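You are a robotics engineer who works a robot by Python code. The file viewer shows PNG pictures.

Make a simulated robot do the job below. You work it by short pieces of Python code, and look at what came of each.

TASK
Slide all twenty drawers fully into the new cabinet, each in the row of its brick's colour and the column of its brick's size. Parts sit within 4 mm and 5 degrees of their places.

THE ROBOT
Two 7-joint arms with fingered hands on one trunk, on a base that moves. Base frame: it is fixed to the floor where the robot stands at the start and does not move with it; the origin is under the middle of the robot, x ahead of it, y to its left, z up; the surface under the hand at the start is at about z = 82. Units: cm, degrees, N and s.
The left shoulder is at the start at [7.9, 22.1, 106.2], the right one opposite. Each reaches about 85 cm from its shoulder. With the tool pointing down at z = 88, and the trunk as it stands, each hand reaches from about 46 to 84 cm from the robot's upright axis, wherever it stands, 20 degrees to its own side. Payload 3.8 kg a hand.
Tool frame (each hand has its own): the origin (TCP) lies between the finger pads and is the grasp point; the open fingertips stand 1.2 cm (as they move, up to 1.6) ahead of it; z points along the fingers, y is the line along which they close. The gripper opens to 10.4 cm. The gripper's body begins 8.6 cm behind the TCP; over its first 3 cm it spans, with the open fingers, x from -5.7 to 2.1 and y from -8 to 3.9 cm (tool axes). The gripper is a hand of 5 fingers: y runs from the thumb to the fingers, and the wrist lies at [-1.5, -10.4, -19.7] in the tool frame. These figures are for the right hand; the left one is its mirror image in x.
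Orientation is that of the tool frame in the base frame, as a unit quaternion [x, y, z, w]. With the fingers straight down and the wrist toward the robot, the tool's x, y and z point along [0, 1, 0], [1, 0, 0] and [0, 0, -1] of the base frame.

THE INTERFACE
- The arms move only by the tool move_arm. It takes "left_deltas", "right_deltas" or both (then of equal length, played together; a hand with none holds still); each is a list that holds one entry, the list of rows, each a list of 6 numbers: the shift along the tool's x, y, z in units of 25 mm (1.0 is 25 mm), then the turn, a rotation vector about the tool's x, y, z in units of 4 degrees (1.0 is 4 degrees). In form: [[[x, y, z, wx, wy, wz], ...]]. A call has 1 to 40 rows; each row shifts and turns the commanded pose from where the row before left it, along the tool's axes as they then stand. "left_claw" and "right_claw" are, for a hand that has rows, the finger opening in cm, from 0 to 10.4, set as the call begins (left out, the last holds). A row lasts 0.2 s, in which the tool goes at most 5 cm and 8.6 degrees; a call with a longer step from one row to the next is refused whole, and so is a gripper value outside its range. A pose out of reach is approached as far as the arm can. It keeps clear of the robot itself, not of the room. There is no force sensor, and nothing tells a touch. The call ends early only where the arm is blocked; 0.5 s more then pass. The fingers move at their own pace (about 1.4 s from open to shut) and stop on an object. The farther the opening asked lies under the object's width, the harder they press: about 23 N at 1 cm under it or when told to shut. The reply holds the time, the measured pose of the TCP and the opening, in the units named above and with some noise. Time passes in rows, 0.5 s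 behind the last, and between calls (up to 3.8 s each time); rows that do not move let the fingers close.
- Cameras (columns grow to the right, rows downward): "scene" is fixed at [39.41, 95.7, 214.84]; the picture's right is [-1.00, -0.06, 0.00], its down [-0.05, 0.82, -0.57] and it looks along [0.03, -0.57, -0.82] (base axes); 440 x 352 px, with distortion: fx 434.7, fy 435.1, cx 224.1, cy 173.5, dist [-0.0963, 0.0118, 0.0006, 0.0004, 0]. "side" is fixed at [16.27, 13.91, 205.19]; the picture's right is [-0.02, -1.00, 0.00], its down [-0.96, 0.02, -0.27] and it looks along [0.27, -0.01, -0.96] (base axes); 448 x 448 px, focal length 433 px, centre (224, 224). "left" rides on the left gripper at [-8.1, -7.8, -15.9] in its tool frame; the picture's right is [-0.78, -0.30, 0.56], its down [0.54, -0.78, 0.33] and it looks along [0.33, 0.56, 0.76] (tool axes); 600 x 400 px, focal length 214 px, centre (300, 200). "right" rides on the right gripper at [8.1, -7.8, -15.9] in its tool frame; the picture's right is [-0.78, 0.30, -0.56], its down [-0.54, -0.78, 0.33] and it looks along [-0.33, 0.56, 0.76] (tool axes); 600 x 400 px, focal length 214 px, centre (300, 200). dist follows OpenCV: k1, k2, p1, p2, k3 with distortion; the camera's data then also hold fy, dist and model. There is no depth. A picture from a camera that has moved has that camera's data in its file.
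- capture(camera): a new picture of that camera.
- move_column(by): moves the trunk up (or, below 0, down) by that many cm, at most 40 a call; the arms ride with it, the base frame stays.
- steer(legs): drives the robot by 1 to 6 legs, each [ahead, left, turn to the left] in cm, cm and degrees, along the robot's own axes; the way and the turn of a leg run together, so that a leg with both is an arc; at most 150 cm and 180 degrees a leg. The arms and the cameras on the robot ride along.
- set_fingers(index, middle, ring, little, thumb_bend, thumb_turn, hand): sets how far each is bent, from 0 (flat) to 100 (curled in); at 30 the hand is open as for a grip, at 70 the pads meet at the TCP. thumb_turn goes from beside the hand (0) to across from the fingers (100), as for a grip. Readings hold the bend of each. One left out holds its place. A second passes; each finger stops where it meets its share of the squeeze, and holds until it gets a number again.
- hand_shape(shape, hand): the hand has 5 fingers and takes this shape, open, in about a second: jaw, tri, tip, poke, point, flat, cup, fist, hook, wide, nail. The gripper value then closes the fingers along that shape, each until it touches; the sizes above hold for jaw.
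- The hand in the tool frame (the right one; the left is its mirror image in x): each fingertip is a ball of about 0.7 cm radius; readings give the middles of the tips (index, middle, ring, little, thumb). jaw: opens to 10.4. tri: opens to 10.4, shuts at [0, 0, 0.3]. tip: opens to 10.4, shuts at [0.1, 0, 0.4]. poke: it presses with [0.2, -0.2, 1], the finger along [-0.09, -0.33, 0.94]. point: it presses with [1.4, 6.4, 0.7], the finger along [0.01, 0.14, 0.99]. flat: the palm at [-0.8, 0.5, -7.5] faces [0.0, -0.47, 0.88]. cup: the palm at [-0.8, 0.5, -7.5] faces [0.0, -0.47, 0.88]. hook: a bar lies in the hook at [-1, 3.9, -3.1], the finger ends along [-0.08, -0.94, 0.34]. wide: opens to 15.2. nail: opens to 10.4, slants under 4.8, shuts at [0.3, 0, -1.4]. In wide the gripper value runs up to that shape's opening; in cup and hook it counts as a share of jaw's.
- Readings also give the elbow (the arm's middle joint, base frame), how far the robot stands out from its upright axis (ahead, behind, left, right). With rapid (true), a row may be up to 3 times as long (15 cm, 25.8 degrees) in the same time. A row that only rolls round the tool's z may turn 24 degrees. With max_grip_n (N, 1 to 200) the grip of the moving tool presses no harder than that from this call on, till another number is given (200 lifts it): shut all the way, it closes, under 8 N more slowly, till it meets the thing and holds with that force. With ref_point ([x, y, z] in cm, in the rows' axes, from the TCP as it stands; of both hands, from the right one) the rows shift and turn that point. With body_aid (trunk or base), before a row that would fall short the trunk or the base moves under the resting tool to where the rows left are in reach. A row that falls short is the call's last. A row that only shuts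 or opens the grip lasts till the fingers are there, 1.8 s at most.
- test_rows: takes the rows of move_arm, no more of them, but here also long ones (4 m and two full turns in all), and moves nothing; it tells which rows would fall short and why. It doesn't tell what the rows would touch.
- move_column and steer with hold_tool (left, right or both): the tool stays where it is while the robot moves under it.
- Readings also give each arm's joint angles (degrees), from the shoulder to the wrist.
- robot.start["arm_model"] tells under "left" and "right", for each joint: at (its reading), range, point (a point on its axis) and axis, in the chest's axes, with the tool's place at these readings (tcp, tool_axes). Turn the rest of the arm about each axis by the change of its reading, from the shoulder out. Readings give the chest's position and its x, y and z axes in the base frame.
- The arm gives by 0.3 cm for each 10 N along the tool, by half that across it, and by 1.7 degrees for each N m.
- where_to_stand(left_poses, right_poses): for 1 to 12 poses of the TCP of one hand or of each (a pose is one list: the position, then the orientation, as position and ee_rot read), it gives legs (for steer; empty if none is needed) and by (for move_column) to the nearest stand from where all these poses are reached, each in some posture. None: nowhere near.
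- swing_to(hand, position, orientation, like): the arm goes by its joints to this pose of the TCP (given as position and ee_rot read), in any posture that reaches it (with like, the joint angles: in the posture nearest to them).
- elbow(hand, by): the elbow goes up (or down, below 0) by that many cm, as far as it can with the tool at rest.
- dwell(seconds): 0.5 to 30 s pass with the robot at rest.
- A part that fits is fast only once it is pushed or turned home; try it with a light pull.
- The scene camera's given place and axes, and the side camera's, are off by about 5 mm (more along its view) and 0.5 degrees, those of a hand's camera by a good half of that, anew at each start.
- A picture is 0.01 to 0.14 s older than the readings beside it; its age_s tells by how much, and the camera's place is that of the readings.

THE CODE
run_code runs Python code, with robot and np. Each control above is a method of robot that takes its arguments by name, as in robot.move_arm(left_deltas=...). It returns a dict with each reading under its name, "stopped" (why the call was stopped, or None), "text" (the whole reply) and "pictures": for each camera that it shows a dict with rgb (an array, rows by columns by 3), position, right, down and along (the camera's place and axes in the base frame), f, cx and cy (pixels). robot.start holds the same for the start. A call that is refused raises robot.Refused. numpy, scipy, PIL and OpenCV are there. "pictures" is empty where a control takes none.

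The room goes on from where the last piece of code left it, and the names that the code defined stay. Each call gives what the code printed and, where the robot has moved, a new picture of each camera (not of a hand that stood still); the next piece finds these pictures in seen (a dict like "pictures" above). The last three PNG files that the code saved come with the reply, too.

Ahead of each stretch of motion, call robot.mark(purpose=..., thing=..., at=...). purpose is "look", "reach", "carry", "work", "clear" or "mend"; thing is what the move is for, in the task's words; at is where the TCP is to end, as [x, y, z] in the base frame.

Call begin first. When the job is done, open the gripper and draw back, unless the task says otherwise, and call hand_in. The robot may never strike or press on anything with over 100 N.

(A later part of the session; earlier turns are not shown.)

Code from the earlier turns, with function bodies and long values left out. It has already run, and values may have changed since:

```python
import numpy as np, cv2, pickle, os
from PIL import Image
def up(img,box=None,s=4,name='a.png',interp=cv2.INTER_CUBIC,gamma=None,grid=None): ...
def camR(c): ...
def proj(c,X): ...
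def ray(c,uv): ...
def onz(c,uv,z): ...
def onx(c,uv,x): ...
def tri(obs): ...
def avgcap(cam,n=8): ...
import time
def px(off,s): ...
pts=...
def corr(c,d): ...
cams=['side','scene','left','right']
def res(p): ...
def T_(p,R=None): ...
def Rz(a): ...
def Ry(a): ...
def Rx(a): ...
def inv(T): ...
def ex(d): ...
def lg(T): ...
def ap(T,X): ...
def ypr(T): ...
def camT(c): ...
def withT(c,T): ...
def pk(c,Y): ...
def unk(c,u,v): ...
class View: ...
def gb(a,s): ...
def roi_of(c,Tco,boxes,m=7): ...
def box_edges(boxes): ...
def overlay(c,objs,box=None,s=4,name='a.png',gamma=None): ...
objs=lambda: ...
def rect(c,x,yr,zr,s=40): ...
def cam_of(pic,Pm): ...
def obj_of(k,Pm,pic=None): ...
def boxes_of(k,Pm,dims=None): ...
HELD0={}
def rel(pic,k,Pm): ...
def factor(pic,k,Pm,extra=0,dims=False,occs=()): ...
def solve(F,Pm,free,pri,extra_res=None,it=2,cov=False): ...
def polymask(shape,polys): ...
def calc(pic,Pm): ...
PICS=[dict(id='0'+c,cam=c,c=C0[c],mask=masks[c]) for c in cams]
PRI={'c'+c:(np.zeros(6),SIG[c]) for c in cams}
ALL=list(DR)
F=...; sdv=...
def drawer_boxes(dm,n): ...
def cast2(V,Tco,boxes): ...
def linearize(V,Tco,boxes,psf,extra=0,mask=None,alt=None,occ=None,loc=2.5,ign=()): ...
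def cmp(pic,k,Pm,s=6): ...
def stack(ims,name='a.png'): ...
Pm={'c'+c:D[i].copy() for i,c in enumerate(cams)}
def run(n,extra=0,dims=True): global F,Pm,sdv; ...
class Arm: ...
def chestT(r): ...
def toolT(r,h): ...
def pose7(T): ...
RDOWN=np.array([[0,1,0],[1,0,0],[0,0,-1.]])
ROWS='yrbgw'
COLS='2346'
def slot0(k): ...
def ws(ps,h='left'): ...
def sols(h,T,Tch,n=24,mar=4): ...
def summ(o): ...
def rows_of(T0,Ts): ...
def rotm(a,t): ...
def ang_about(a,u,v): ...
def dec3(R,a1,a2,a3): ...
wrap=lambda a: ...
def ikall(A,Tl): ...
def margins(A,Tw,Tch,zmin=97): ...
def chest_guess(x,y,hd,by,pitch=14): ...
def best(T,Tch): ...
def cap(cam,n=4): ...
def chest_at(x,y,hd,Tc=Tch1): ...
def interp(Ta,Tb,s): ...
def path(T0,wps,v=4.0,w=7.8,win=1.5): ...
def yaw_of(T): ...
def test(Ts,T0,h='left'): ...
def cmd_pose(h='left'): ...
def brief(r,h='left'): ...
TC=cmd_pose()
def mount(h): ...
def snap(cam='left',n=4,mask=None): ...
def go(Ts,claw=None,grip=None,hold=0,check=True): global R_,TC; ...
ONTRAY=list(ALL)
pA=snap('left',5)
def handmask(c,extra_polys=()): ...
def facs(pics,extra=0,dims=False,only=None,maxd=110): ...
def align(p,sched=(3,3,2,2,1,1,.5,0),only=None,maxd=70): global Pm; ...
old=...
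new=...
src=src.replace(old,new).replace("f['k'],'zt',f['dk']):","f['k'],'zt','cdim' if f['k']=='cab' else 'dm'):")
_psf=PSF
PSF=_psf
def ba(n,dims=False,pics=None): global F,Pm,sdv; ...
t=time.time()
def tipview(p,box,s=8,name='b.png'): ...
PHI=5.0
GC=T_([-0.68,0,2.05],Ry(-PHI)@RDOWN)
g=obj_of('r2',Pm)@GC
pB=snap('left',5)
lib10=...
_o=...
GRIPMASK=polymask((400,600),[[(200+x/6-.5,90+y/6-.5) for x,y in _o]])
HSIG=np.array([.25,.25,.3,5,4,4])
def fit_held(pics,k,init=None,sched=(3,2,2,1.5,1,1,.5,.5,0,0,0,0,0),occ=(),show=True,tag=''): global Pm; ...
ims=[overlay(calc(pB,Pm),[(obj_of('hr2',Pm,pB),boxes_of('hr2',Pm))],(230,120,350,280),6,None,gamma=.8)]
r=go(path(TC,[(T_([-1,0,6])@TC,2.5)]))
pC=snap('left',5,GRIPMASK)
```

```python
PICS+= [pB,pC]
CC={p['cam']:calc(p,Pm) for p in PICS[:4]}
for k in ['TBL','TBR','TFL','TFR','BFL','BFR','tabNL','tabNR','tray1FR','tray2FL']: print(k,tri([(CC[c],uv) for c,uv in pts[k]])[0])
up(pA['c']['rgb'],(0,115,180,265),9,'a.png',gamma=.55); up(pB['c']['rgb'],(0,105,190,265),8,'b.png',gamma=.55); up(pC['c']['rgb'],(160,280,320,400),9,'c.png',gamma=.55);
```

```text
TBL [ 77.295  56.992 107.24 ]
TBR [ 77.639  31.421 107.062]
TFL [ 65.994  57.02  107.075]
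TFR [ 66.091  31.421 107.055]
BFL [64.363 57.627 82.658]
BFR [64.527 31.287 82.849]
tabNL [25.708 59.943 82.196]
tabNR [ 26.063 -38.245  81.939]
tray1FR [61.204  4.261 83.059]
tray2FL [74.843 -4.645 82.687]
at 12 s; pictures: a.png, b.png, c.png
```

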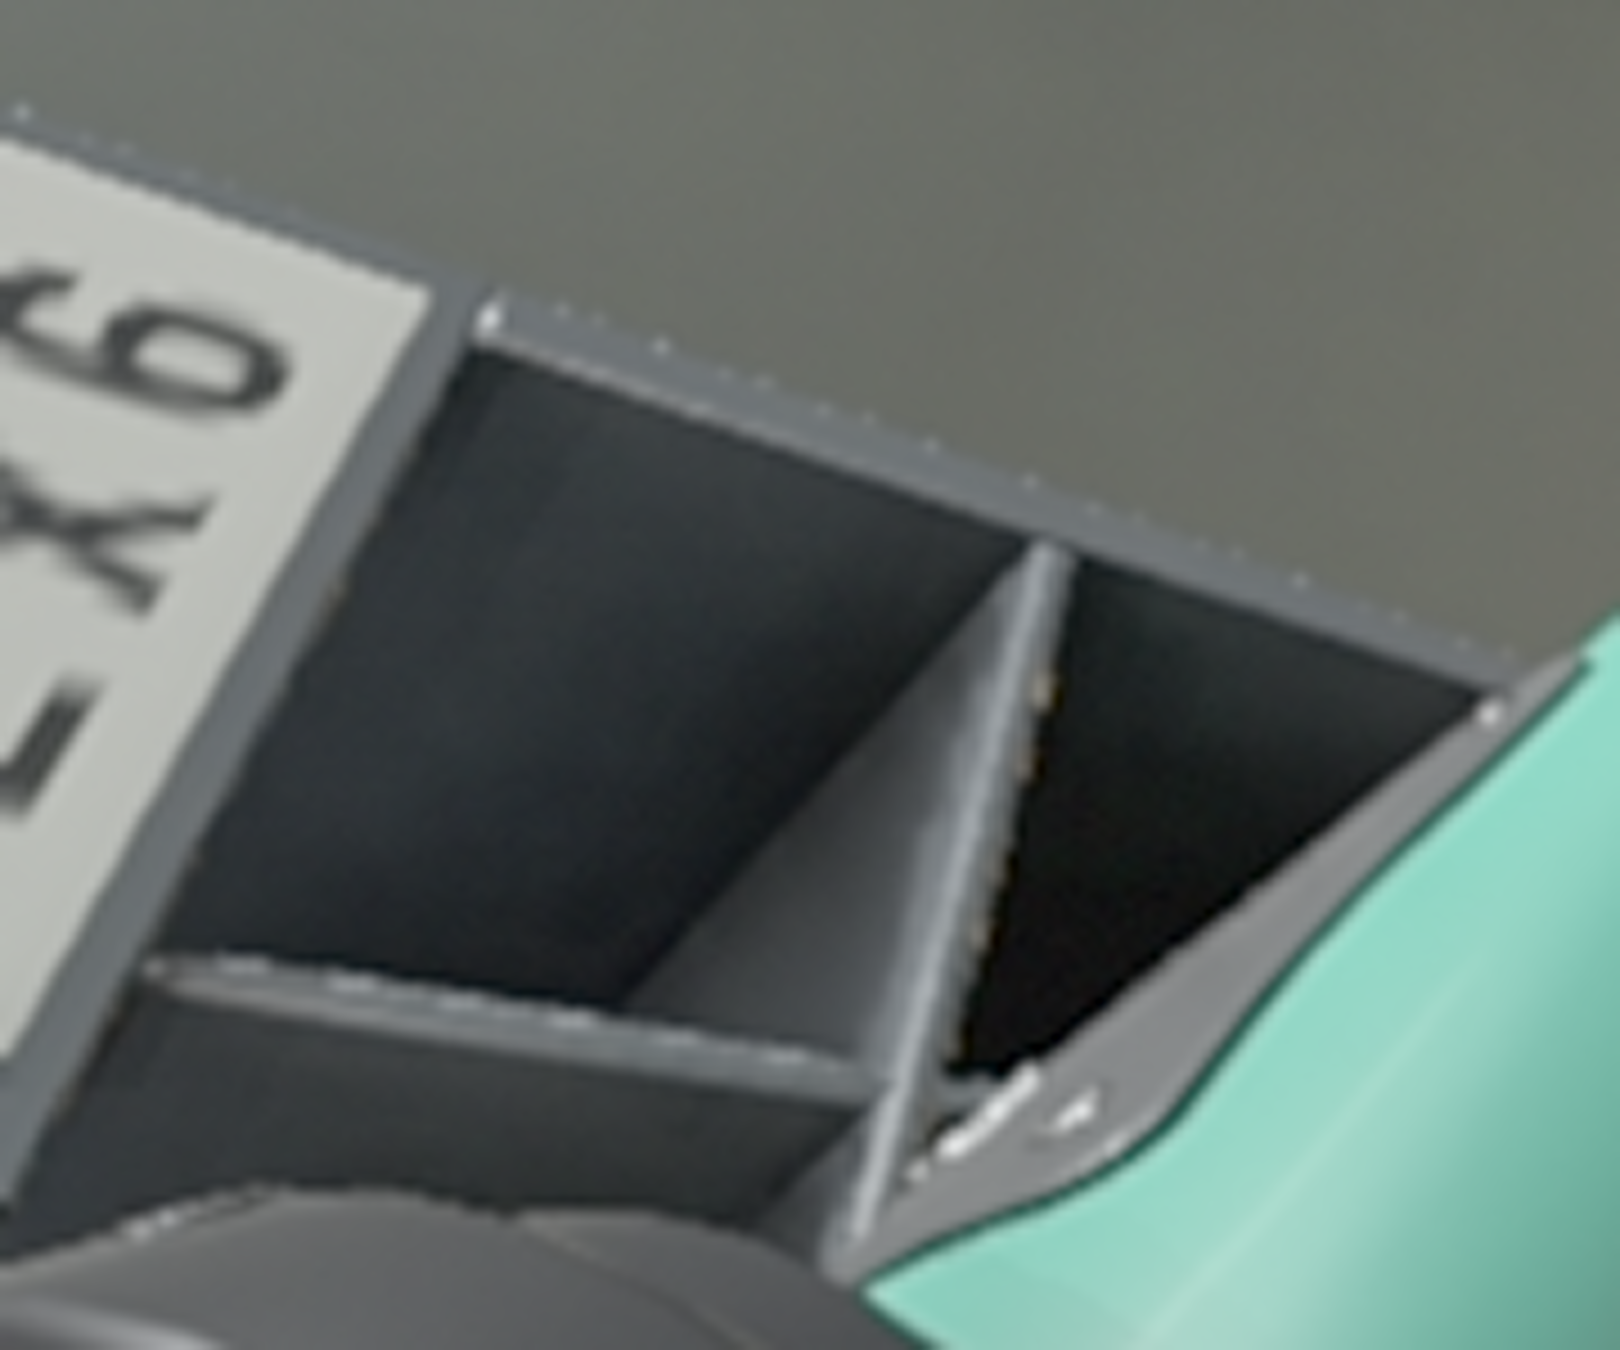

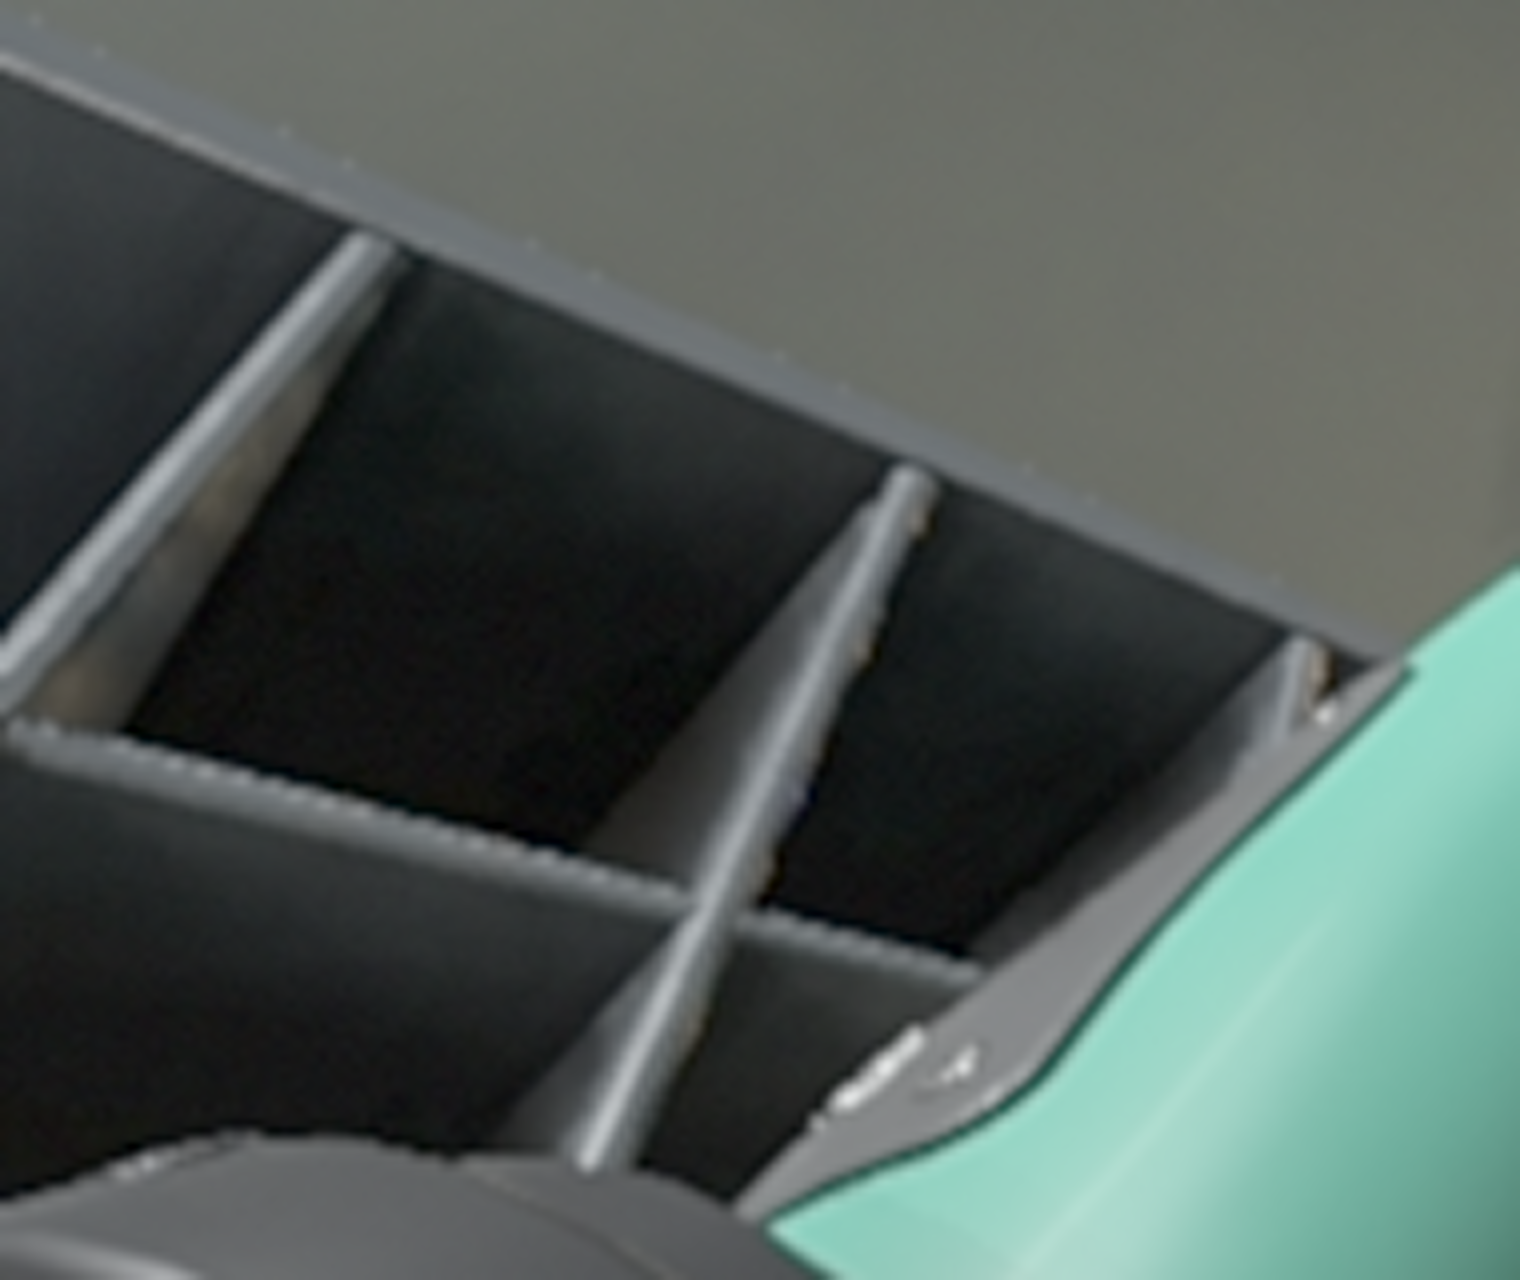

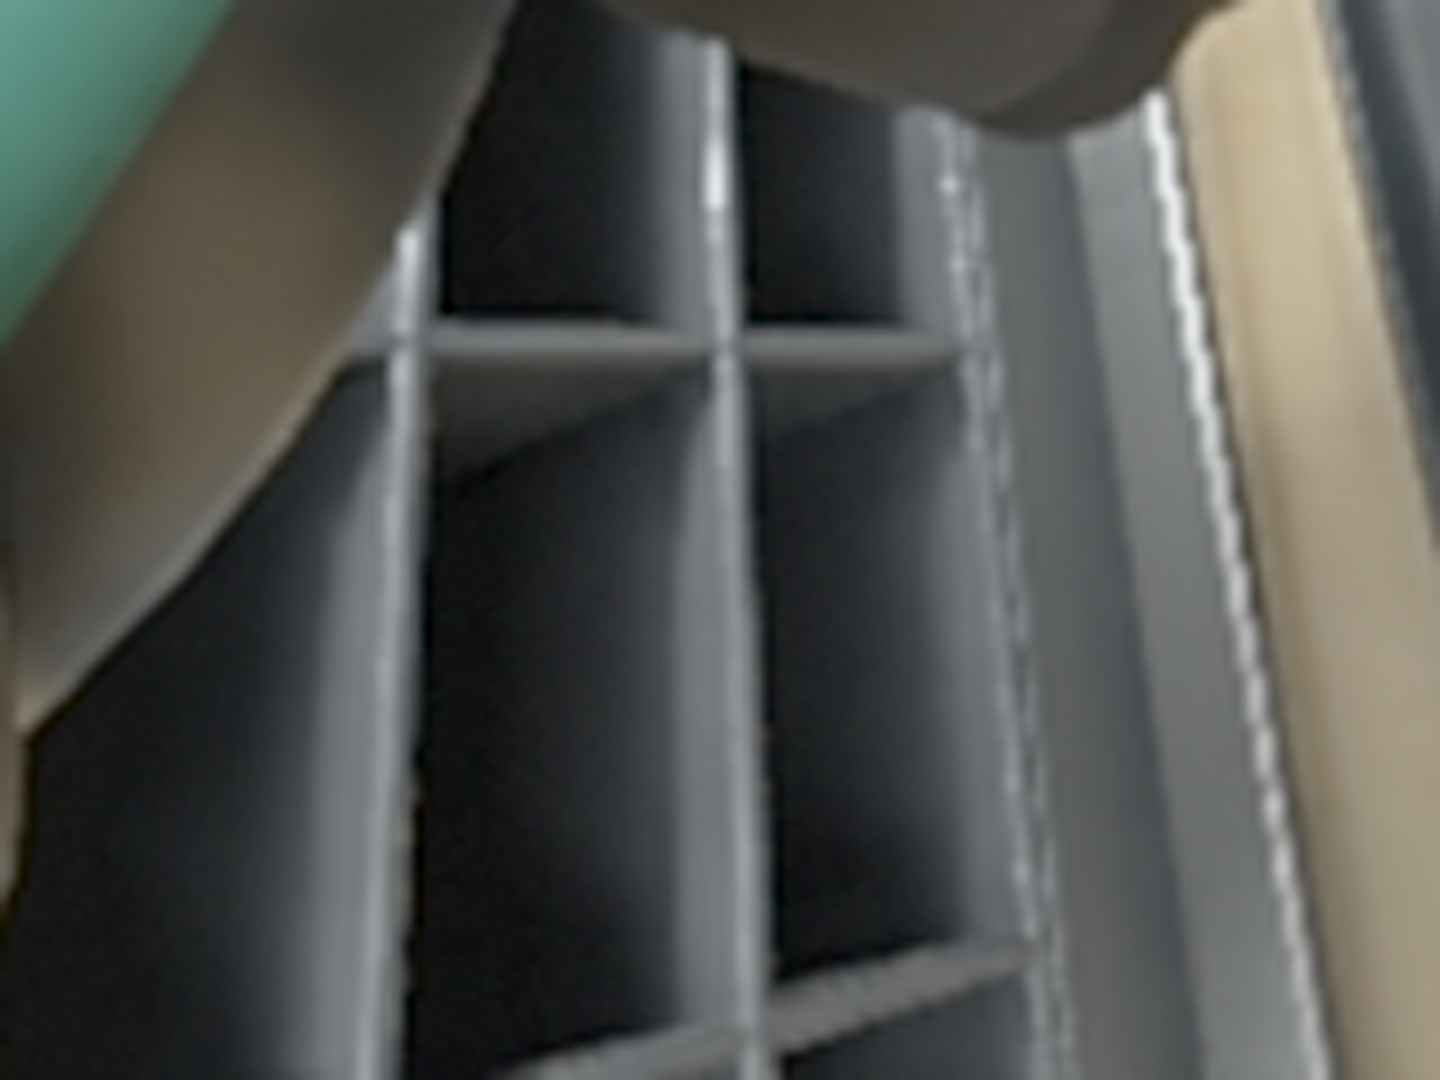

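```python
Th=HELD0['hr2']@ex(Pm['hr2'])
Td=T_([66.05-11.05-2.0,51.7,97.35]); Tt=Td@inv(Th)
mid=interp(TC,Tt,.55); mid[0,3]-=2.5
Ts=path(TC,[mid,Tt]); print(len(Ts),max(ap(T@Th,[[11,2.6,0],[11,-2.6,0]])[:,0].max() for T in Ts))
r=go(Ts); brief(r)
pD=snap('left',6,GRIPMASK); print('camtool-cmd',lg(inv(TC)@pD['tool']))
Th=fit_held([pD],'r2',Pm['hr2']); print('world',ypr(obj_of('hr2',Pm,pD)))
up(pD['c']['rgb'],(130,20,400,300),5,'a.png',gamma=.65);
```

```text
13 64.12676166578977
  t 15.2 rows 13 w 1.3 err [ 0.12 -0.12  0.06  0.02 -0.24 -0.22] q [-15  44  62  98  57 -81 -14] elb [ 13  42 103] ch 121.8
t 15.2 stopped None pos [52.34, 51.76, 99.38] w 1.3 q [-15.1, 44.4, 61.6, 98.4, 57.1, -80.7, -14.1] elb [13.1, 42.27, 103.03] chest [-0.64, 0.31, 121.8]
  tips [[-0.79, 1.2, 0.35], [0.78, 1.2, 0.4], [2.47, -0.35, -6.58], [3.7, -0.63, -6.92], [0.06, -1.56, 0.22]] [66.0, 66.0, 100.0, 100.0, 63.0, 100.0]
camtool-cmd [ 0.113 -0.06  -0.046  0.037 -0.141 -0.103]
held r2 [-0.18  -0.032  0.109 -0.072  0.356 -0.688] sd [0.033 0.018 0.042 0.184 0.143 0.101] rms [7.2] [1604]
world [52.885 51.7   97.546  0.204  0.42  -1.068]
at 15 s; pictures: scene, left, side, a.png
```

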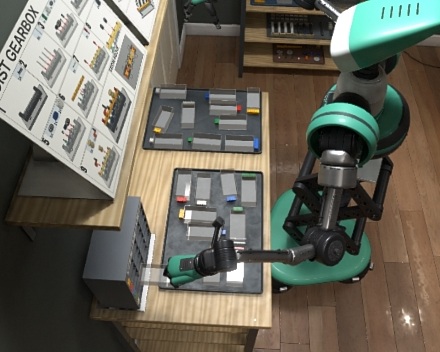

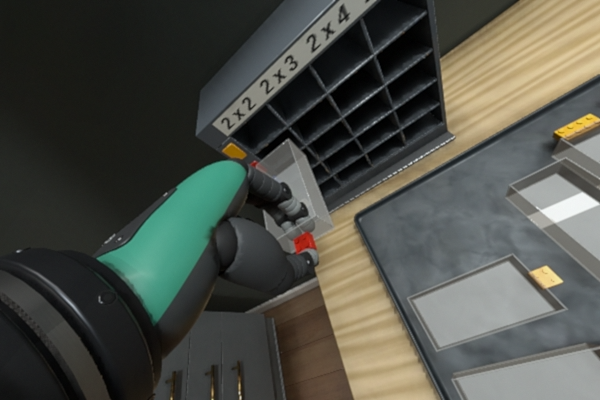

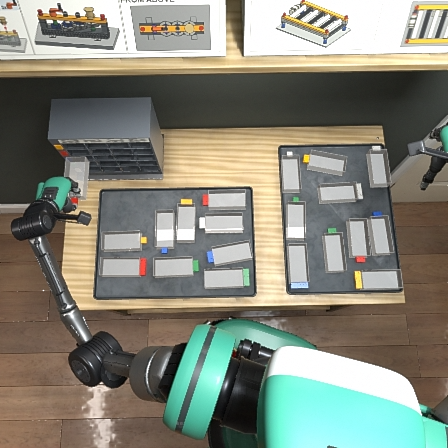

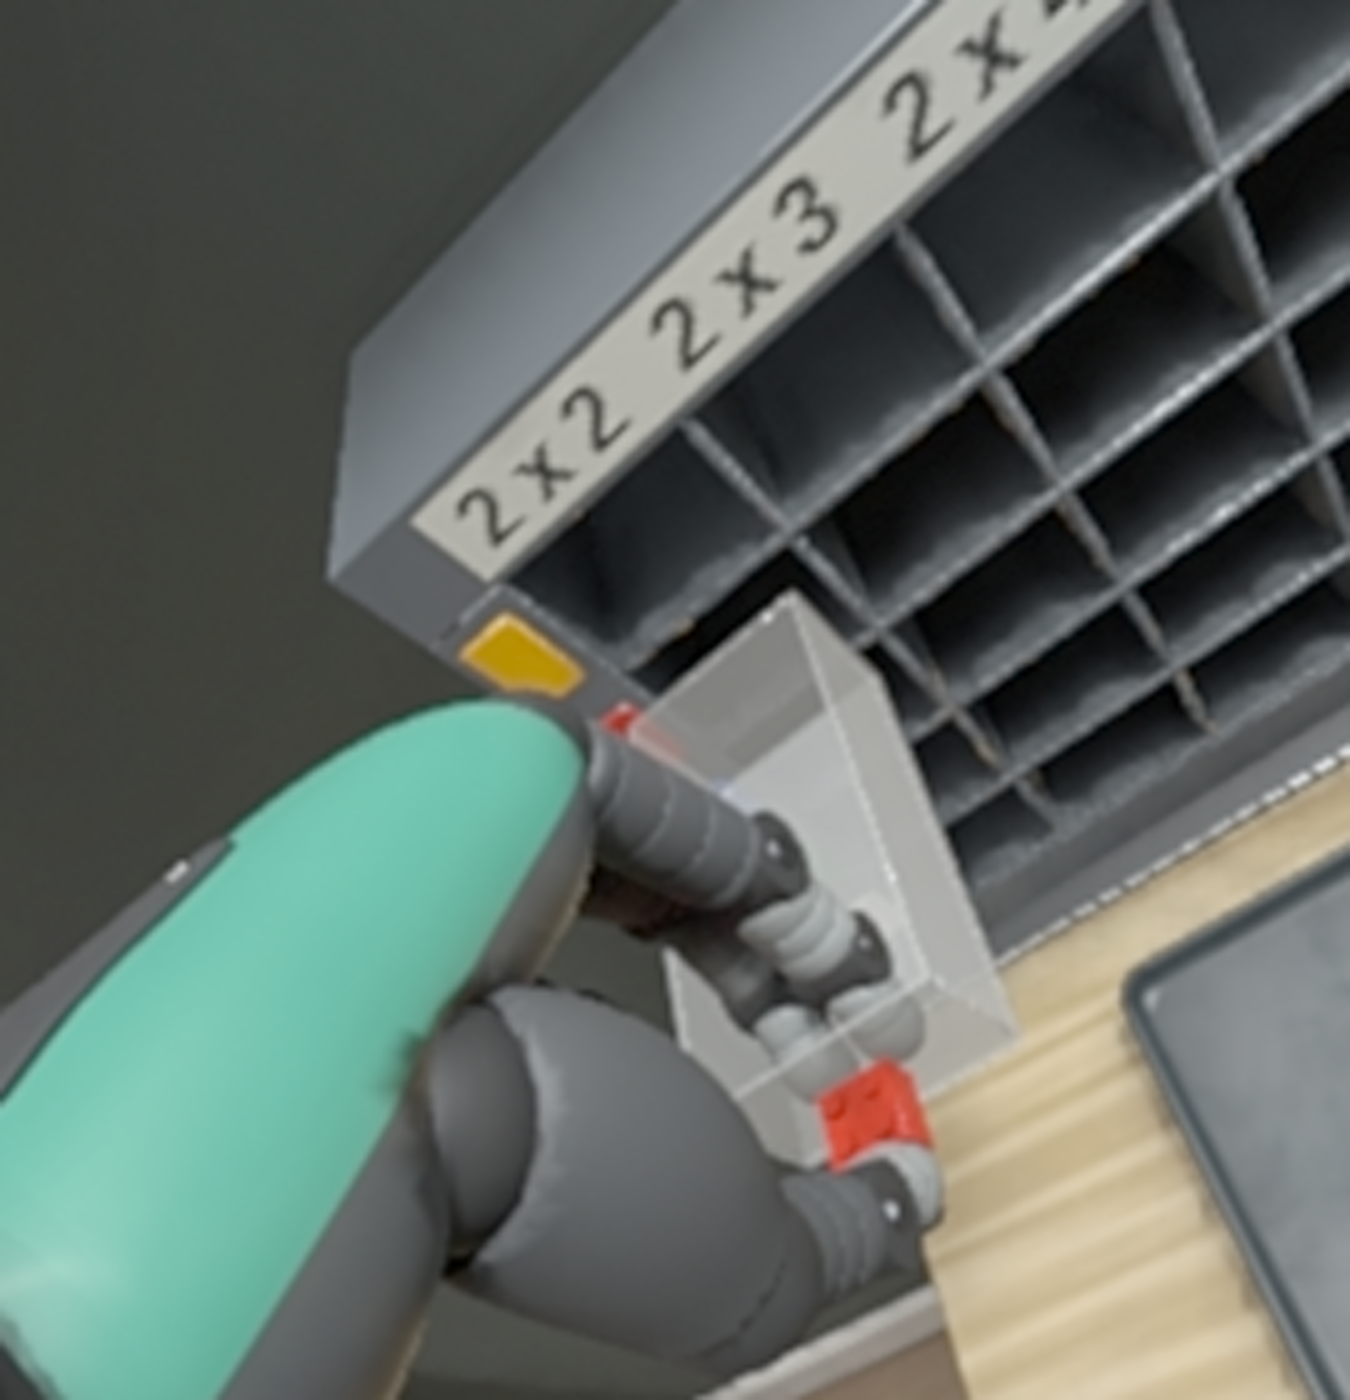

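```python
PICS.append(pD); align(pD,(1,1,.5,0,0,0))
ba(3,True)
for k in Pm:
    if k[0] in 'cnz' or k in('dm',): print(k,Pm[k],sdv[k])
def rectv(p,x,yr,zr,s):
    c=calc(p,Pm); im=np.maximum(rect(c,x,yr,zr,s),0); im=up(im,None,1,None,gamma=.6)
    for y in range(int(yr[0])+1,int(yr[1])+1):
        if y%2==0: u=int((yr[1]-y)*s); cv2.line(im,(u,0),(u,8),(255,255,0),1); cv2.putText(im,str(y),(u-9,20),0,.4,(255,255,0))
    for z in range(int(zr[0])+1,int(zr[1])+1):
        if z%2==0: v=int((zr[1]-z)*s); cv2.line(im,(0,v),(8,v),(255,255,0),1); cv2.putText(im,str(z),(10,v+4),0,.4,(255,255,0))
    return im
a=[rectv(p,66.15,(30,58),(82,108),30) for p in(pD,pC,pA,pB)]
Image.fromarray(np.vstack([np.hstack(a[:2]),np.hstack(a[2:])])).save('a.png')
```

```text
6left [-0.045 -0.174 -0.339 -0.901  0.596  0.047] 4 13.9
147 [ 8.5  7.7  6.3  6.4  5.7  6.6  8.8 11.3 10.8 13.7] [11.059  5.215  3.298  0.117  1.182  0.927  1.601] [82.498]
147 [ 8.4  7.7  6.3  6.4  5.6  6.6  8.7 11.  10.7 14.3] [11.052  5.212  3.299  0.116  1.186  0.92   1.603] [82.499]
147 [ 8.4  7.7  6.2  6.4  5.6  6.6  8.6 10.7 10.6 14.1] [11.048  5.209  3.301  0.115  1.189  0.916  1.604] [82.502]
cside [ 0.362 -0.013 -1.21  -0.059 -0.016 -0.247] [0.159 0.174 0.206 0.076 0.07  0.08 ]
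cscene [ 0.325 -0.121 -0.059 -0.561  0.508  0.05 ] [0.21  0.231 0.23  0.079 0.082 0.083]
cleft [-0.01   0.05   0.228  0.083  0.066  0.053] [0.112 0.079 0.142 0.055 0.044 0.067]
cright [ 0.092  0.213  0.468  0.126 -0.004 -0.053] [0.123 0.106 0.154 0.081 0.073 0.081]
zt [82.502] [0.196]
dm [11.048  5.209  3.301  0.115  1.189  0.916  1.604] [0.013 0.006 0.005 0.001 0.011 0.012 0.005]
n0left [-0.08   0.077  0.014  0.03  -0.02   0.02 ] [0.034 0.035 0.031 0.043 0.039 0.031]
n0right [ 0.015 -0.04  -0.022  0.064 -0.007  0.093] [0.041 0.042 0.037 0.058 0.056 0.05 ]
n1left [-0.002 -0.09   0.085  0.033 -0.02  -0.076] [0.035 0.037 0.03  0.041 0.038 0.03 ]
n2right [-0.025  0.039  0.028 -0.073  0.011 -0.105] [0.042 0.042 0.037 0.057 0.056 0.05 ]
n3left [-0.046 -0.044 -0.022  0.007  0.024  0.11 ] [0.029 0.03  0.025 0.036 0.036 0.03 ]
n4left [ 0.019  0.067  0.02  -0.086 -0.051  0.035] [0.029 0.03  0.028 0.036 0.036 0.031]
n5left [ 0.04  -0.029 -0.031  0.028  0.032 -0.044] [0.029 0.03  0.026 0.036 0.038 0.031]
n6left [ 0.071  0.02  -0.064 -0.014  0.031 -0.037] [0.038 0.04  0.029 0.063 0.055 0.037]
at 15 s; pictures: a.png
```

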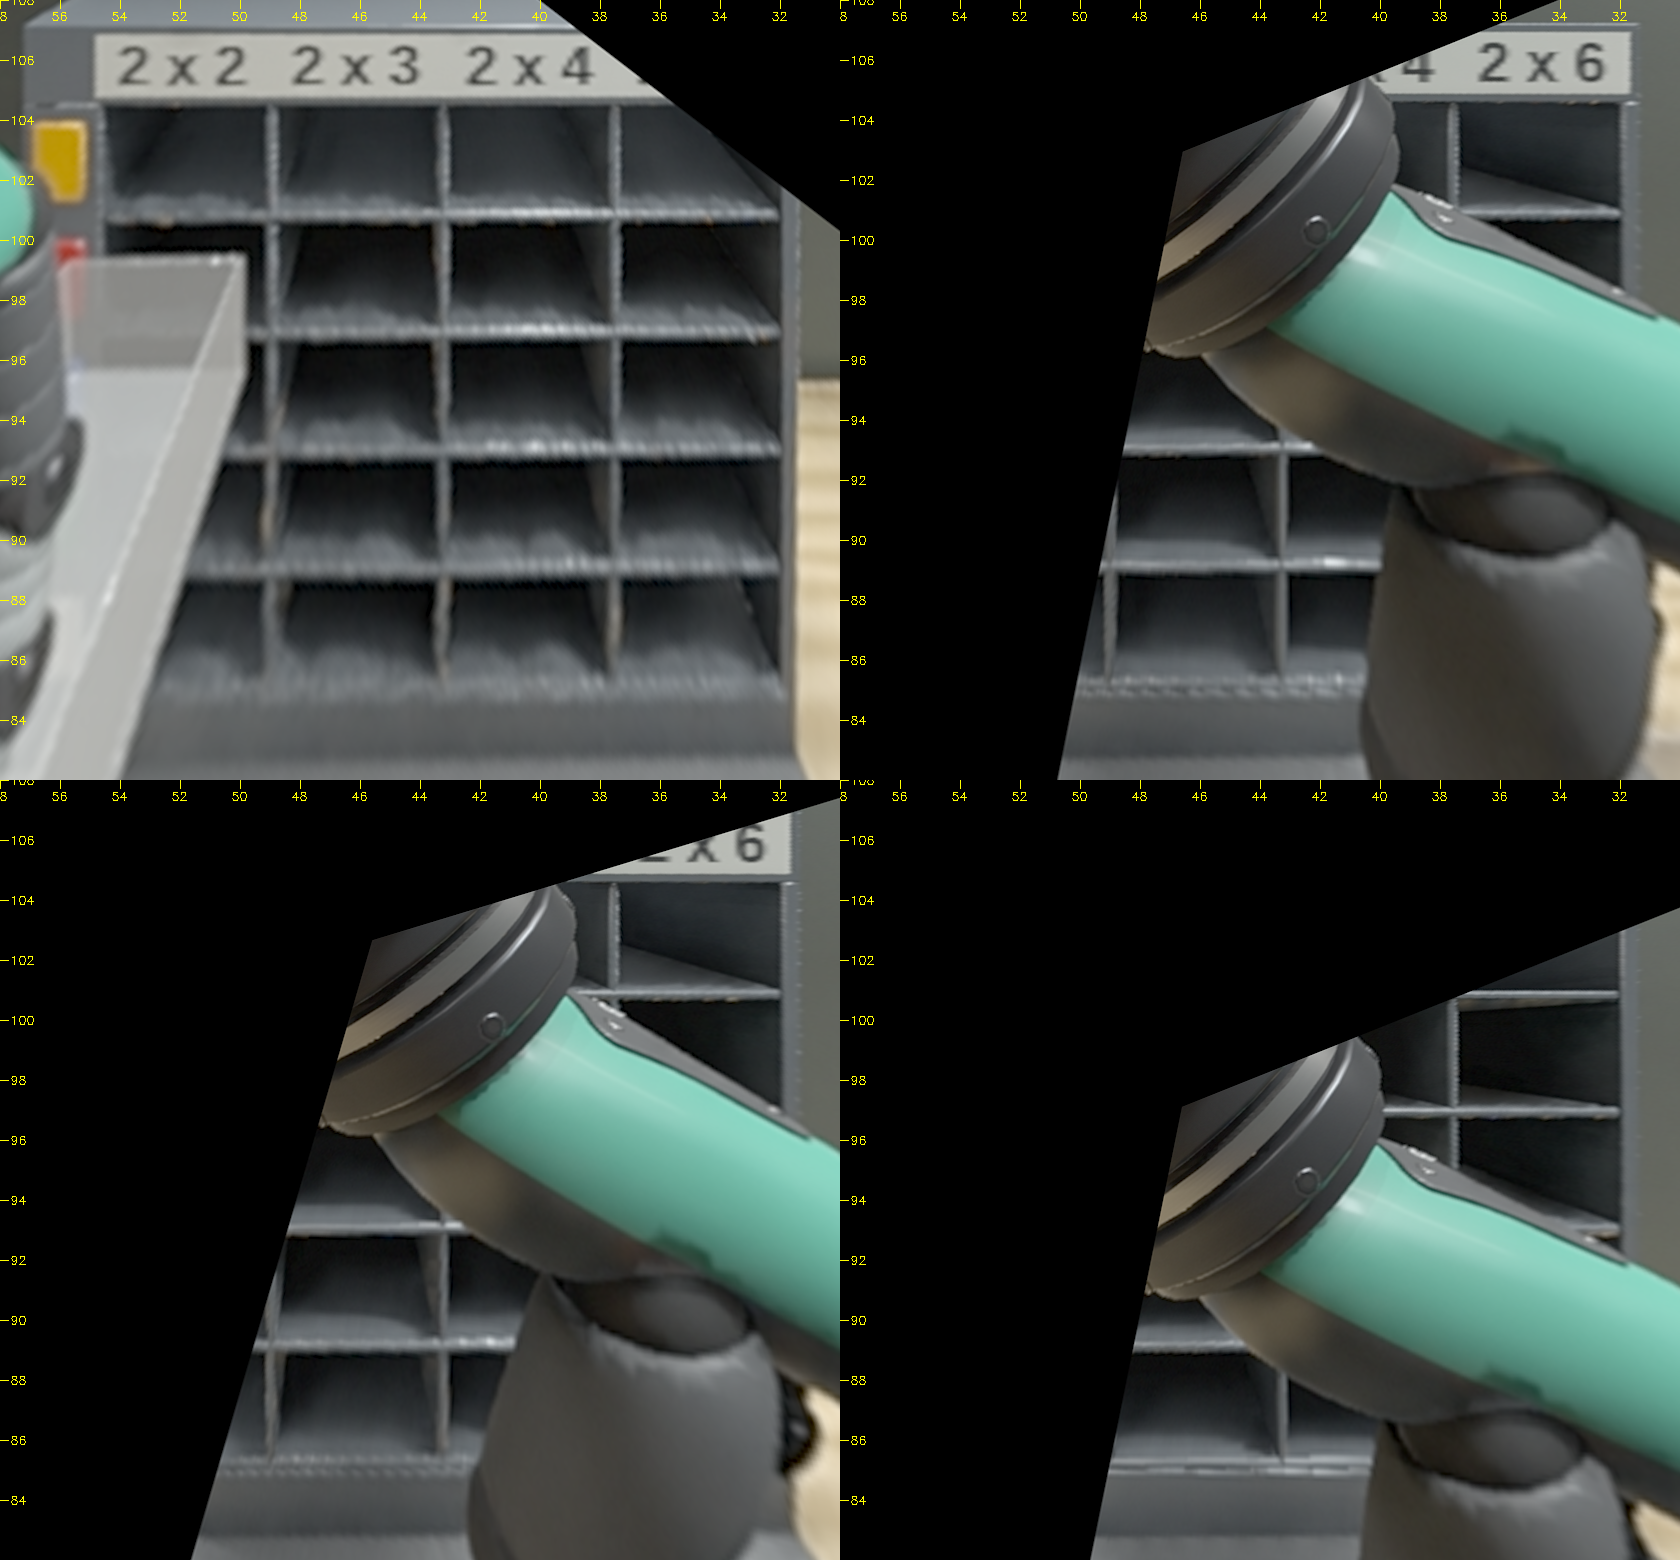

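```python
lib11=r'''
from scipy.ndimage import map_coordinates, gaussian_filter1d
# cabinet frame: x=0 front face, y=0 middle divider, z=0 second shelf from the top. cdim=[py,pz,ry,rz,label top,label bottom,label left,label right]
def cab_boxes(d):
    py,pz=d[:2]; r=.15; D=11.3; f=(1,2,3,4,5,6); B=[]
    for j in(1,0,-1,-2): B.append(((0,-2*py,j*pz-r),(D,2*py,j*pz+r),f))
    for i in(-1,0,1): B.append(((0.001,i*py-r,-3*pz),(D,i*py+r,2*pz),f))
    B+=[((0,-2*py-.45,2*pz-r),(D+.3,2*py+2.35,10.1),f),((0,-2*py-.45,-14.3),(D+.3,2*py+2.35,-3*pz+r),f),((0,-2*py-.45,-3*pz),(D+.3,-2*py+r,2*pz),f),((0,2*py-r,-3*pz),(D+.3,2*py+2.35,2*pz),f),((D,-2*py,-3*pz),(D+.3,2*py,2*pz),f)]
    return B
def slot(k,P=None):
    P=P or Pm; py,pz=P['cdim'][:2]; return obj_of('cab',P)@T_([0,(1.5-COLS.index(k[1]))*py,(1-ROWS.index(k[0]))*pz+.15])
def cab_edges(d,o,filled=()):
    """(a, b, outward dir toward the dark side, tag); o is the camera in the cabinet frame"""
    py,pz,ry,rz,lt,lb,ll,lr=d; b=.1; E=[]
    for ri in range(5):
        for ci in range(4):
            if ROWS[ri]+COLS[ci] in filled: continue
            yc=(1.5-ci)*py; zt=(2-ri)*pz; zb=zt-pz
            if o[2]>zt-1:
                c=np.array([b,zt-rz+b]); v=c-o[[0,2]]; v/=np.linalg.norm(v); t=c+b*np.array([v[1],-v[0]])
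                for y0,y1 in((-2,-.1),(.1,2)): E.append((np.array([t[0],yc+y0,t[1]]),np.array([t[0],yc+y1,t[1]]),np.array([0,0,-1.]),'sh'))
            for sg in(1,-1):
                yd=yc+sg*py/2
                if (o[1]-yd)*sg>-1.5:
                    c=np.array([b,yd-sg*(ry-b)]); v=c-o[:2]; v/=np.linalg.norm(v); t=c+b*sg*np.array([v[1],-v[0]])
                    E.append((np.array([t[0],t[1],zb+1.6]),np.array([t[0],t[1],zt-.7]),np.array([0,-sg,0.]),'dv'))
    for y0 in np.arange(-11,10,2.8):
        E.append((np.array([-.03,y0,lt]),np.array([-.03,y0+2.3,lt]),np.array([0,0,1.]),'lt')); E.append((np.array([-.03,y0,lb]),np.array([-.03,y0+2.3,lb]),np.array([0,0,-1.]),'lb'))
    E.append((np.array([-.03,ll,lb+.4]),np.array([-.03,ll,lt-.4]),np.array([0,1.,0]),'ll')); E.append((np.array([-.03,lr,lb+.4]),np.array([-.03,lr,lt-.4]),np.array([0,-1.,0]),'lr'))
    return E
def occ_mask(pic,Pm,keys):
    c=pic['c']; H,W=c['rgb'].shape[:2]; V=View(c,(0,0,W,H),1); ids=np.zeros((H,W),np.int16); dep=np.full((H,W),1e4,np.float32); Ti=inv(cam_of(pic,Pm))
    for k in keys: V.cast(rel(pic,k,Pm),boxes_of(k,Pm),ids,dep)
    for k in pic['inserted']: V.cast(Ti@slot(k,Pm),drawer_boxes(Pm['dm'],int(k[1]))[5:],ids,dep)
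    m=(ids>0).astype(np.uint8)
    if pic.get('mask') is not None: m|=pic['mask']
    return cv2.dilate(m,np.ones((7,7),np.uint8))
def cab_factor(pic,Pm,rad=1.5,dims=False,verbose=False):
    c=pic['c']; T0=rel(pic,'cab',Pm); o=inv(T0)[:3,3]; d=Pm['cdim']; E=cab_edges(d,o,pic['inserted'])
    if 'om' not in pic: pic['om']=occ_mask(pic,Pm,[k for k in pic['present']+pic.get('occ',[]) if k!='cab' and obj_of(k,Pm,pic)[1,3]>15]); pic['Y']=np.asarray(c['rgb'],np.float32)@np.array([.3,.59,.11],np.float32)
    H,W=pic['Y'].shape; obs=[]; ts=np.arange(-4,4.01,.125)
    for i,(a,b,n,tag) in enumerate(E):
        P=a+np.linspace(0,1,15)[:,None]*(b-a); Y=ap(T0,P)
        if Y[:,2].min()<3: continue
        uv=pk(c,Y)
        if uv.min()<5 or uv[:,0].max()>W-5 or uv[:,1].max()>H-5 or pic['om'][uv[:,1].astype(int),uv[:,0].astype(int)].any(): continue
        t=uv[-1]-uv[0]; ln=np.linalg.norm(t); t/=ln; nn=np.array([-t[1],t[0]]); s=(pk(c,ap(T0,P[7]+n*.1))-uv[7])@nn/.1
        if s<0: nn=-nn; s=-s
        if s<3.5: continue
        G=uv[:,None]+ts[None,:,None]*nn-.5; pr=map_coordinates(pic['Y'],[G[...,1],G[...,0]],order=1).mean(0); g=-gaussian_filter1d(pr,2.5,order=1,mode='nearest')/.125
        j=np.argmax(np.where(np.abs(ts)<=rad,g,-1e9))
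        if abs(ts[j])>=rad-.01 or g[j]<7: continue
        wv=np.maximum(g-.5*g[j],0)*(np.abs(ts-ts[j])<1.4); off=(wv@ts)/wv.sum()
        obs.append((i,nn,uv[7]@nn,off,s,tag))
    if len(obs)<3: return None
    def pred(T,dd):
        E2=cab_edges(dd,o,pic['inserted']) if dd is not d else E
        if len(E2)!=len(E): E2=E
        return np.array([pk(c,ap(T,(E2[i][0]+E2[i][1])/2))@nn for i,nn,*_ in obs])
    p0=pred(T0,d); J=[(pred(T0@ex(np.eye(6)[i]*1e-3),d)-p0)/1e-3 for i in range(6)]
    if dims: J+=[(pred(T0,d+np.eye(len(d))[i]*1e-4)-p0)/1e-4 for i in range(len(d))]
    J=np.array(J).T; r=np.array([x[3] for x in obs]); s0=np.array([.3 if x[5] in('sh','dv') else .2 for x in obs]); w=1/s0**2/(1+(r/(.5*rad))**2)
    if verbose: print(pic['id'],{t:(int(sum(x[5]==t for x in obs)),round(float(np.median([x[3] for x in obs if x[5]==t])),2),round(float(np.std([x[3] for x in obs if x[5]==t])),2)) for t in sorted(set(x[5] for x in obs))})
    return dict(pic=pic,k='cab',T0=T0,H=(J.T*w)@J,g=(J.T*w)@r,dk='cdim' if dims else None,d0=d.copy(),rms=float(np.sqrt(np.median(r**2))),n=len(r))
'''
open('lib11.py','w').write(lib11); exec(lib11)
Pm['cab']=np.array([66.05,43.24,96.98,.2]); Pm['cdim']=np.array([5.7,3.9,.15,.15,9.95,7.85,11.6,-11.6]); PRI['cdim']=(Pm['cdim'].copy(),np.array([.05,.05,.05,.05,.3,.3,.3,.3]))
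for p in(pB,pC,pD): p['occ']=[]
pD['occ']=['hr2']
LP=[p for p in PICS if p['cam']=='left']
F0=facs(PICS,0,False)
for f in F0: f['w']=.3
free=['c'+c for c in cams]+ALL+['zt','cab','cdim']+['n'+p['id'] for p in PICS if 'n'+p['id'] in Pm]
for it,rad in enumerate((2.5,2,1.5,1.5,1.5)):
    Fc=[f for p in LP for f in [cab_factor(p,Pm,rad,True,it==4)] if f]
    Pm,sdv=solve(F0+Fc,Pm,free,PRI,cov=True); print(Pm['cab'],Pm['cdim'],[round(f['rms'],2) for f in Fc])
for k in Pm:
    if k[0] in 'cnz': print(k,Pm[k],sdv.get(k))
overlay(calc(pD,Pm),[(obj_of('cab',Pm),cab_boxes(Pm['cdim'])),(obj_of('hr2',Pm,pD),boxes_of('hr2',Pm))],(180,0,460,260),6,'a.png',gamma=.65);
```

```text
[65.993 43.274 96.997  0.232] [  5.71    3.885   0.16    0.148   9.907   7.85   11.509 -11.457] [0.4, 0.46, 1.36, 0.5, 0.41]
[65.983 43.275 96.991  0.215] [  5.707   3.886   0.167   0.149   9.912   7.861  11.506 -11.446] [0.1, 0.4, 0.34, 0.29]
[65.968 43.274 96.991  0.259] [  5.703   3.878   0.168   0.15    9.918   7.865  11.494 -11.44 ] [0.08, 0.39, 0.28, 0.23]
[65.967 43.274 96.988  0.256] [  5.703   3.878   0.168   0.15    9.921   7.868  11.493 -11.438] [0.1, 0.17, 0.23, 0.19]
0left {'dv': (7, -0.03, 0.1), 'lb': (4, 0.51, 0.03), 'lr': (1, 0.33, 0.0), 'lt': (4, -0.07, 0.07), 'sh': (4, -0.11, 0.02)}
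3left {'dv': (4, -0.04, 0.3), 'lb': (2, -0.13, 0.03), 'lr': (1, -0.09, 0.0), 'sh': (7, 0.06, 0.42)}
5left {'dv': (4, -0.03, 0.44), 'lb': (2, -0.11, 0.05), 'lr': (1, -0.05, 0.0), 'lt': (1, -0.21, 0.0), 'sh': (6, -0.1, 0.46)}
6left {'dv': (19, 0.09, 0.25), 'lb': (6, 0.09, 0.03), 'll': (1, -0.01, 0.0), 'lt': (5, 0.09, 0.02), 'sh': (26, 0.16, 0.39)}
[65.965 43.274 96.986  0.264] [  5.703   3.879   0.168   0.15    9.923   7.87   11.491 -11.438] [0.11, 0.16, 0.25, 0.18]
cside [ 0.348 -0.012 -1.228 -0.056 -0.011 -0.243] [0.159 0.173 0.185 0.076 0.07  0.08 ]
cscene [ 0.31  -0.103 -0.084 -0.557  0.51   0.053] [0.21  0.231 0.199 0.079 0.082 0.083]
cleft [-0.015  0.069  0.244  0.103  0.074  0.035] [0.11  0.077 0.142 0.055 0.044 0.066]
cright [ 0.1    0.209  0.471  0.127 -0.003 -0.047] [0.116 0.104 0.154 0.08  0.073 0.081]
zt [82.491] [0.188]
n0left [-0.098  0.074 -0.029  0.036  0.028  0.023] [0.034 0.034 0.025 0.043 0.037 0.031]
n0right [ 0.017 -0.04  -0.023  0.064 -0.007  0.093] [0.041 0.041 0.037 0.058 0.056 0.05 ]
n1left [-0.009 -0.088  0.068  0.046  0.001 -0.071] [0.03  0.036 0.024 0.04  0.037 0.03 ]
n2right [-0.026  0.039  0.029 -0.073  0.011 -0.104] [0.041 0.042 0.037 0.057 0.056 0.05 ]
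n3left [-0.046 -0.05  -0.014  0.011  0.009  0.113] [0.029 0.03  0.022 0.035 0.034 0.03 ]
n4left [ 0.016  0.07   0.031 -0.095 -0.045  0.037] [0.029 0.029 0.023 0.035 0.035 0.031]
n5left [ 0.044 -0.027 -0.016  0.021  0.029 -0.033] [0.029 0.029 0.022 0.035 0.034 0.03 ]
n6left [ 0.097  0.022 -0.036 -0.022 -0.028 -0.061] [0.034 0.039 0.023 0.057 0.042 0.034]
cab [65.965 43.274 96.986  0.264] [0.043 0.039 0.195 0.125]
cdim [  5.703   3.879   0.168   0.15    9.923   7.87   11.491 -11.438] [0.009 0.007 0.007 0.049 0.051 0.05  0.033 0.022]
at 15 s; pictures: a.png
```

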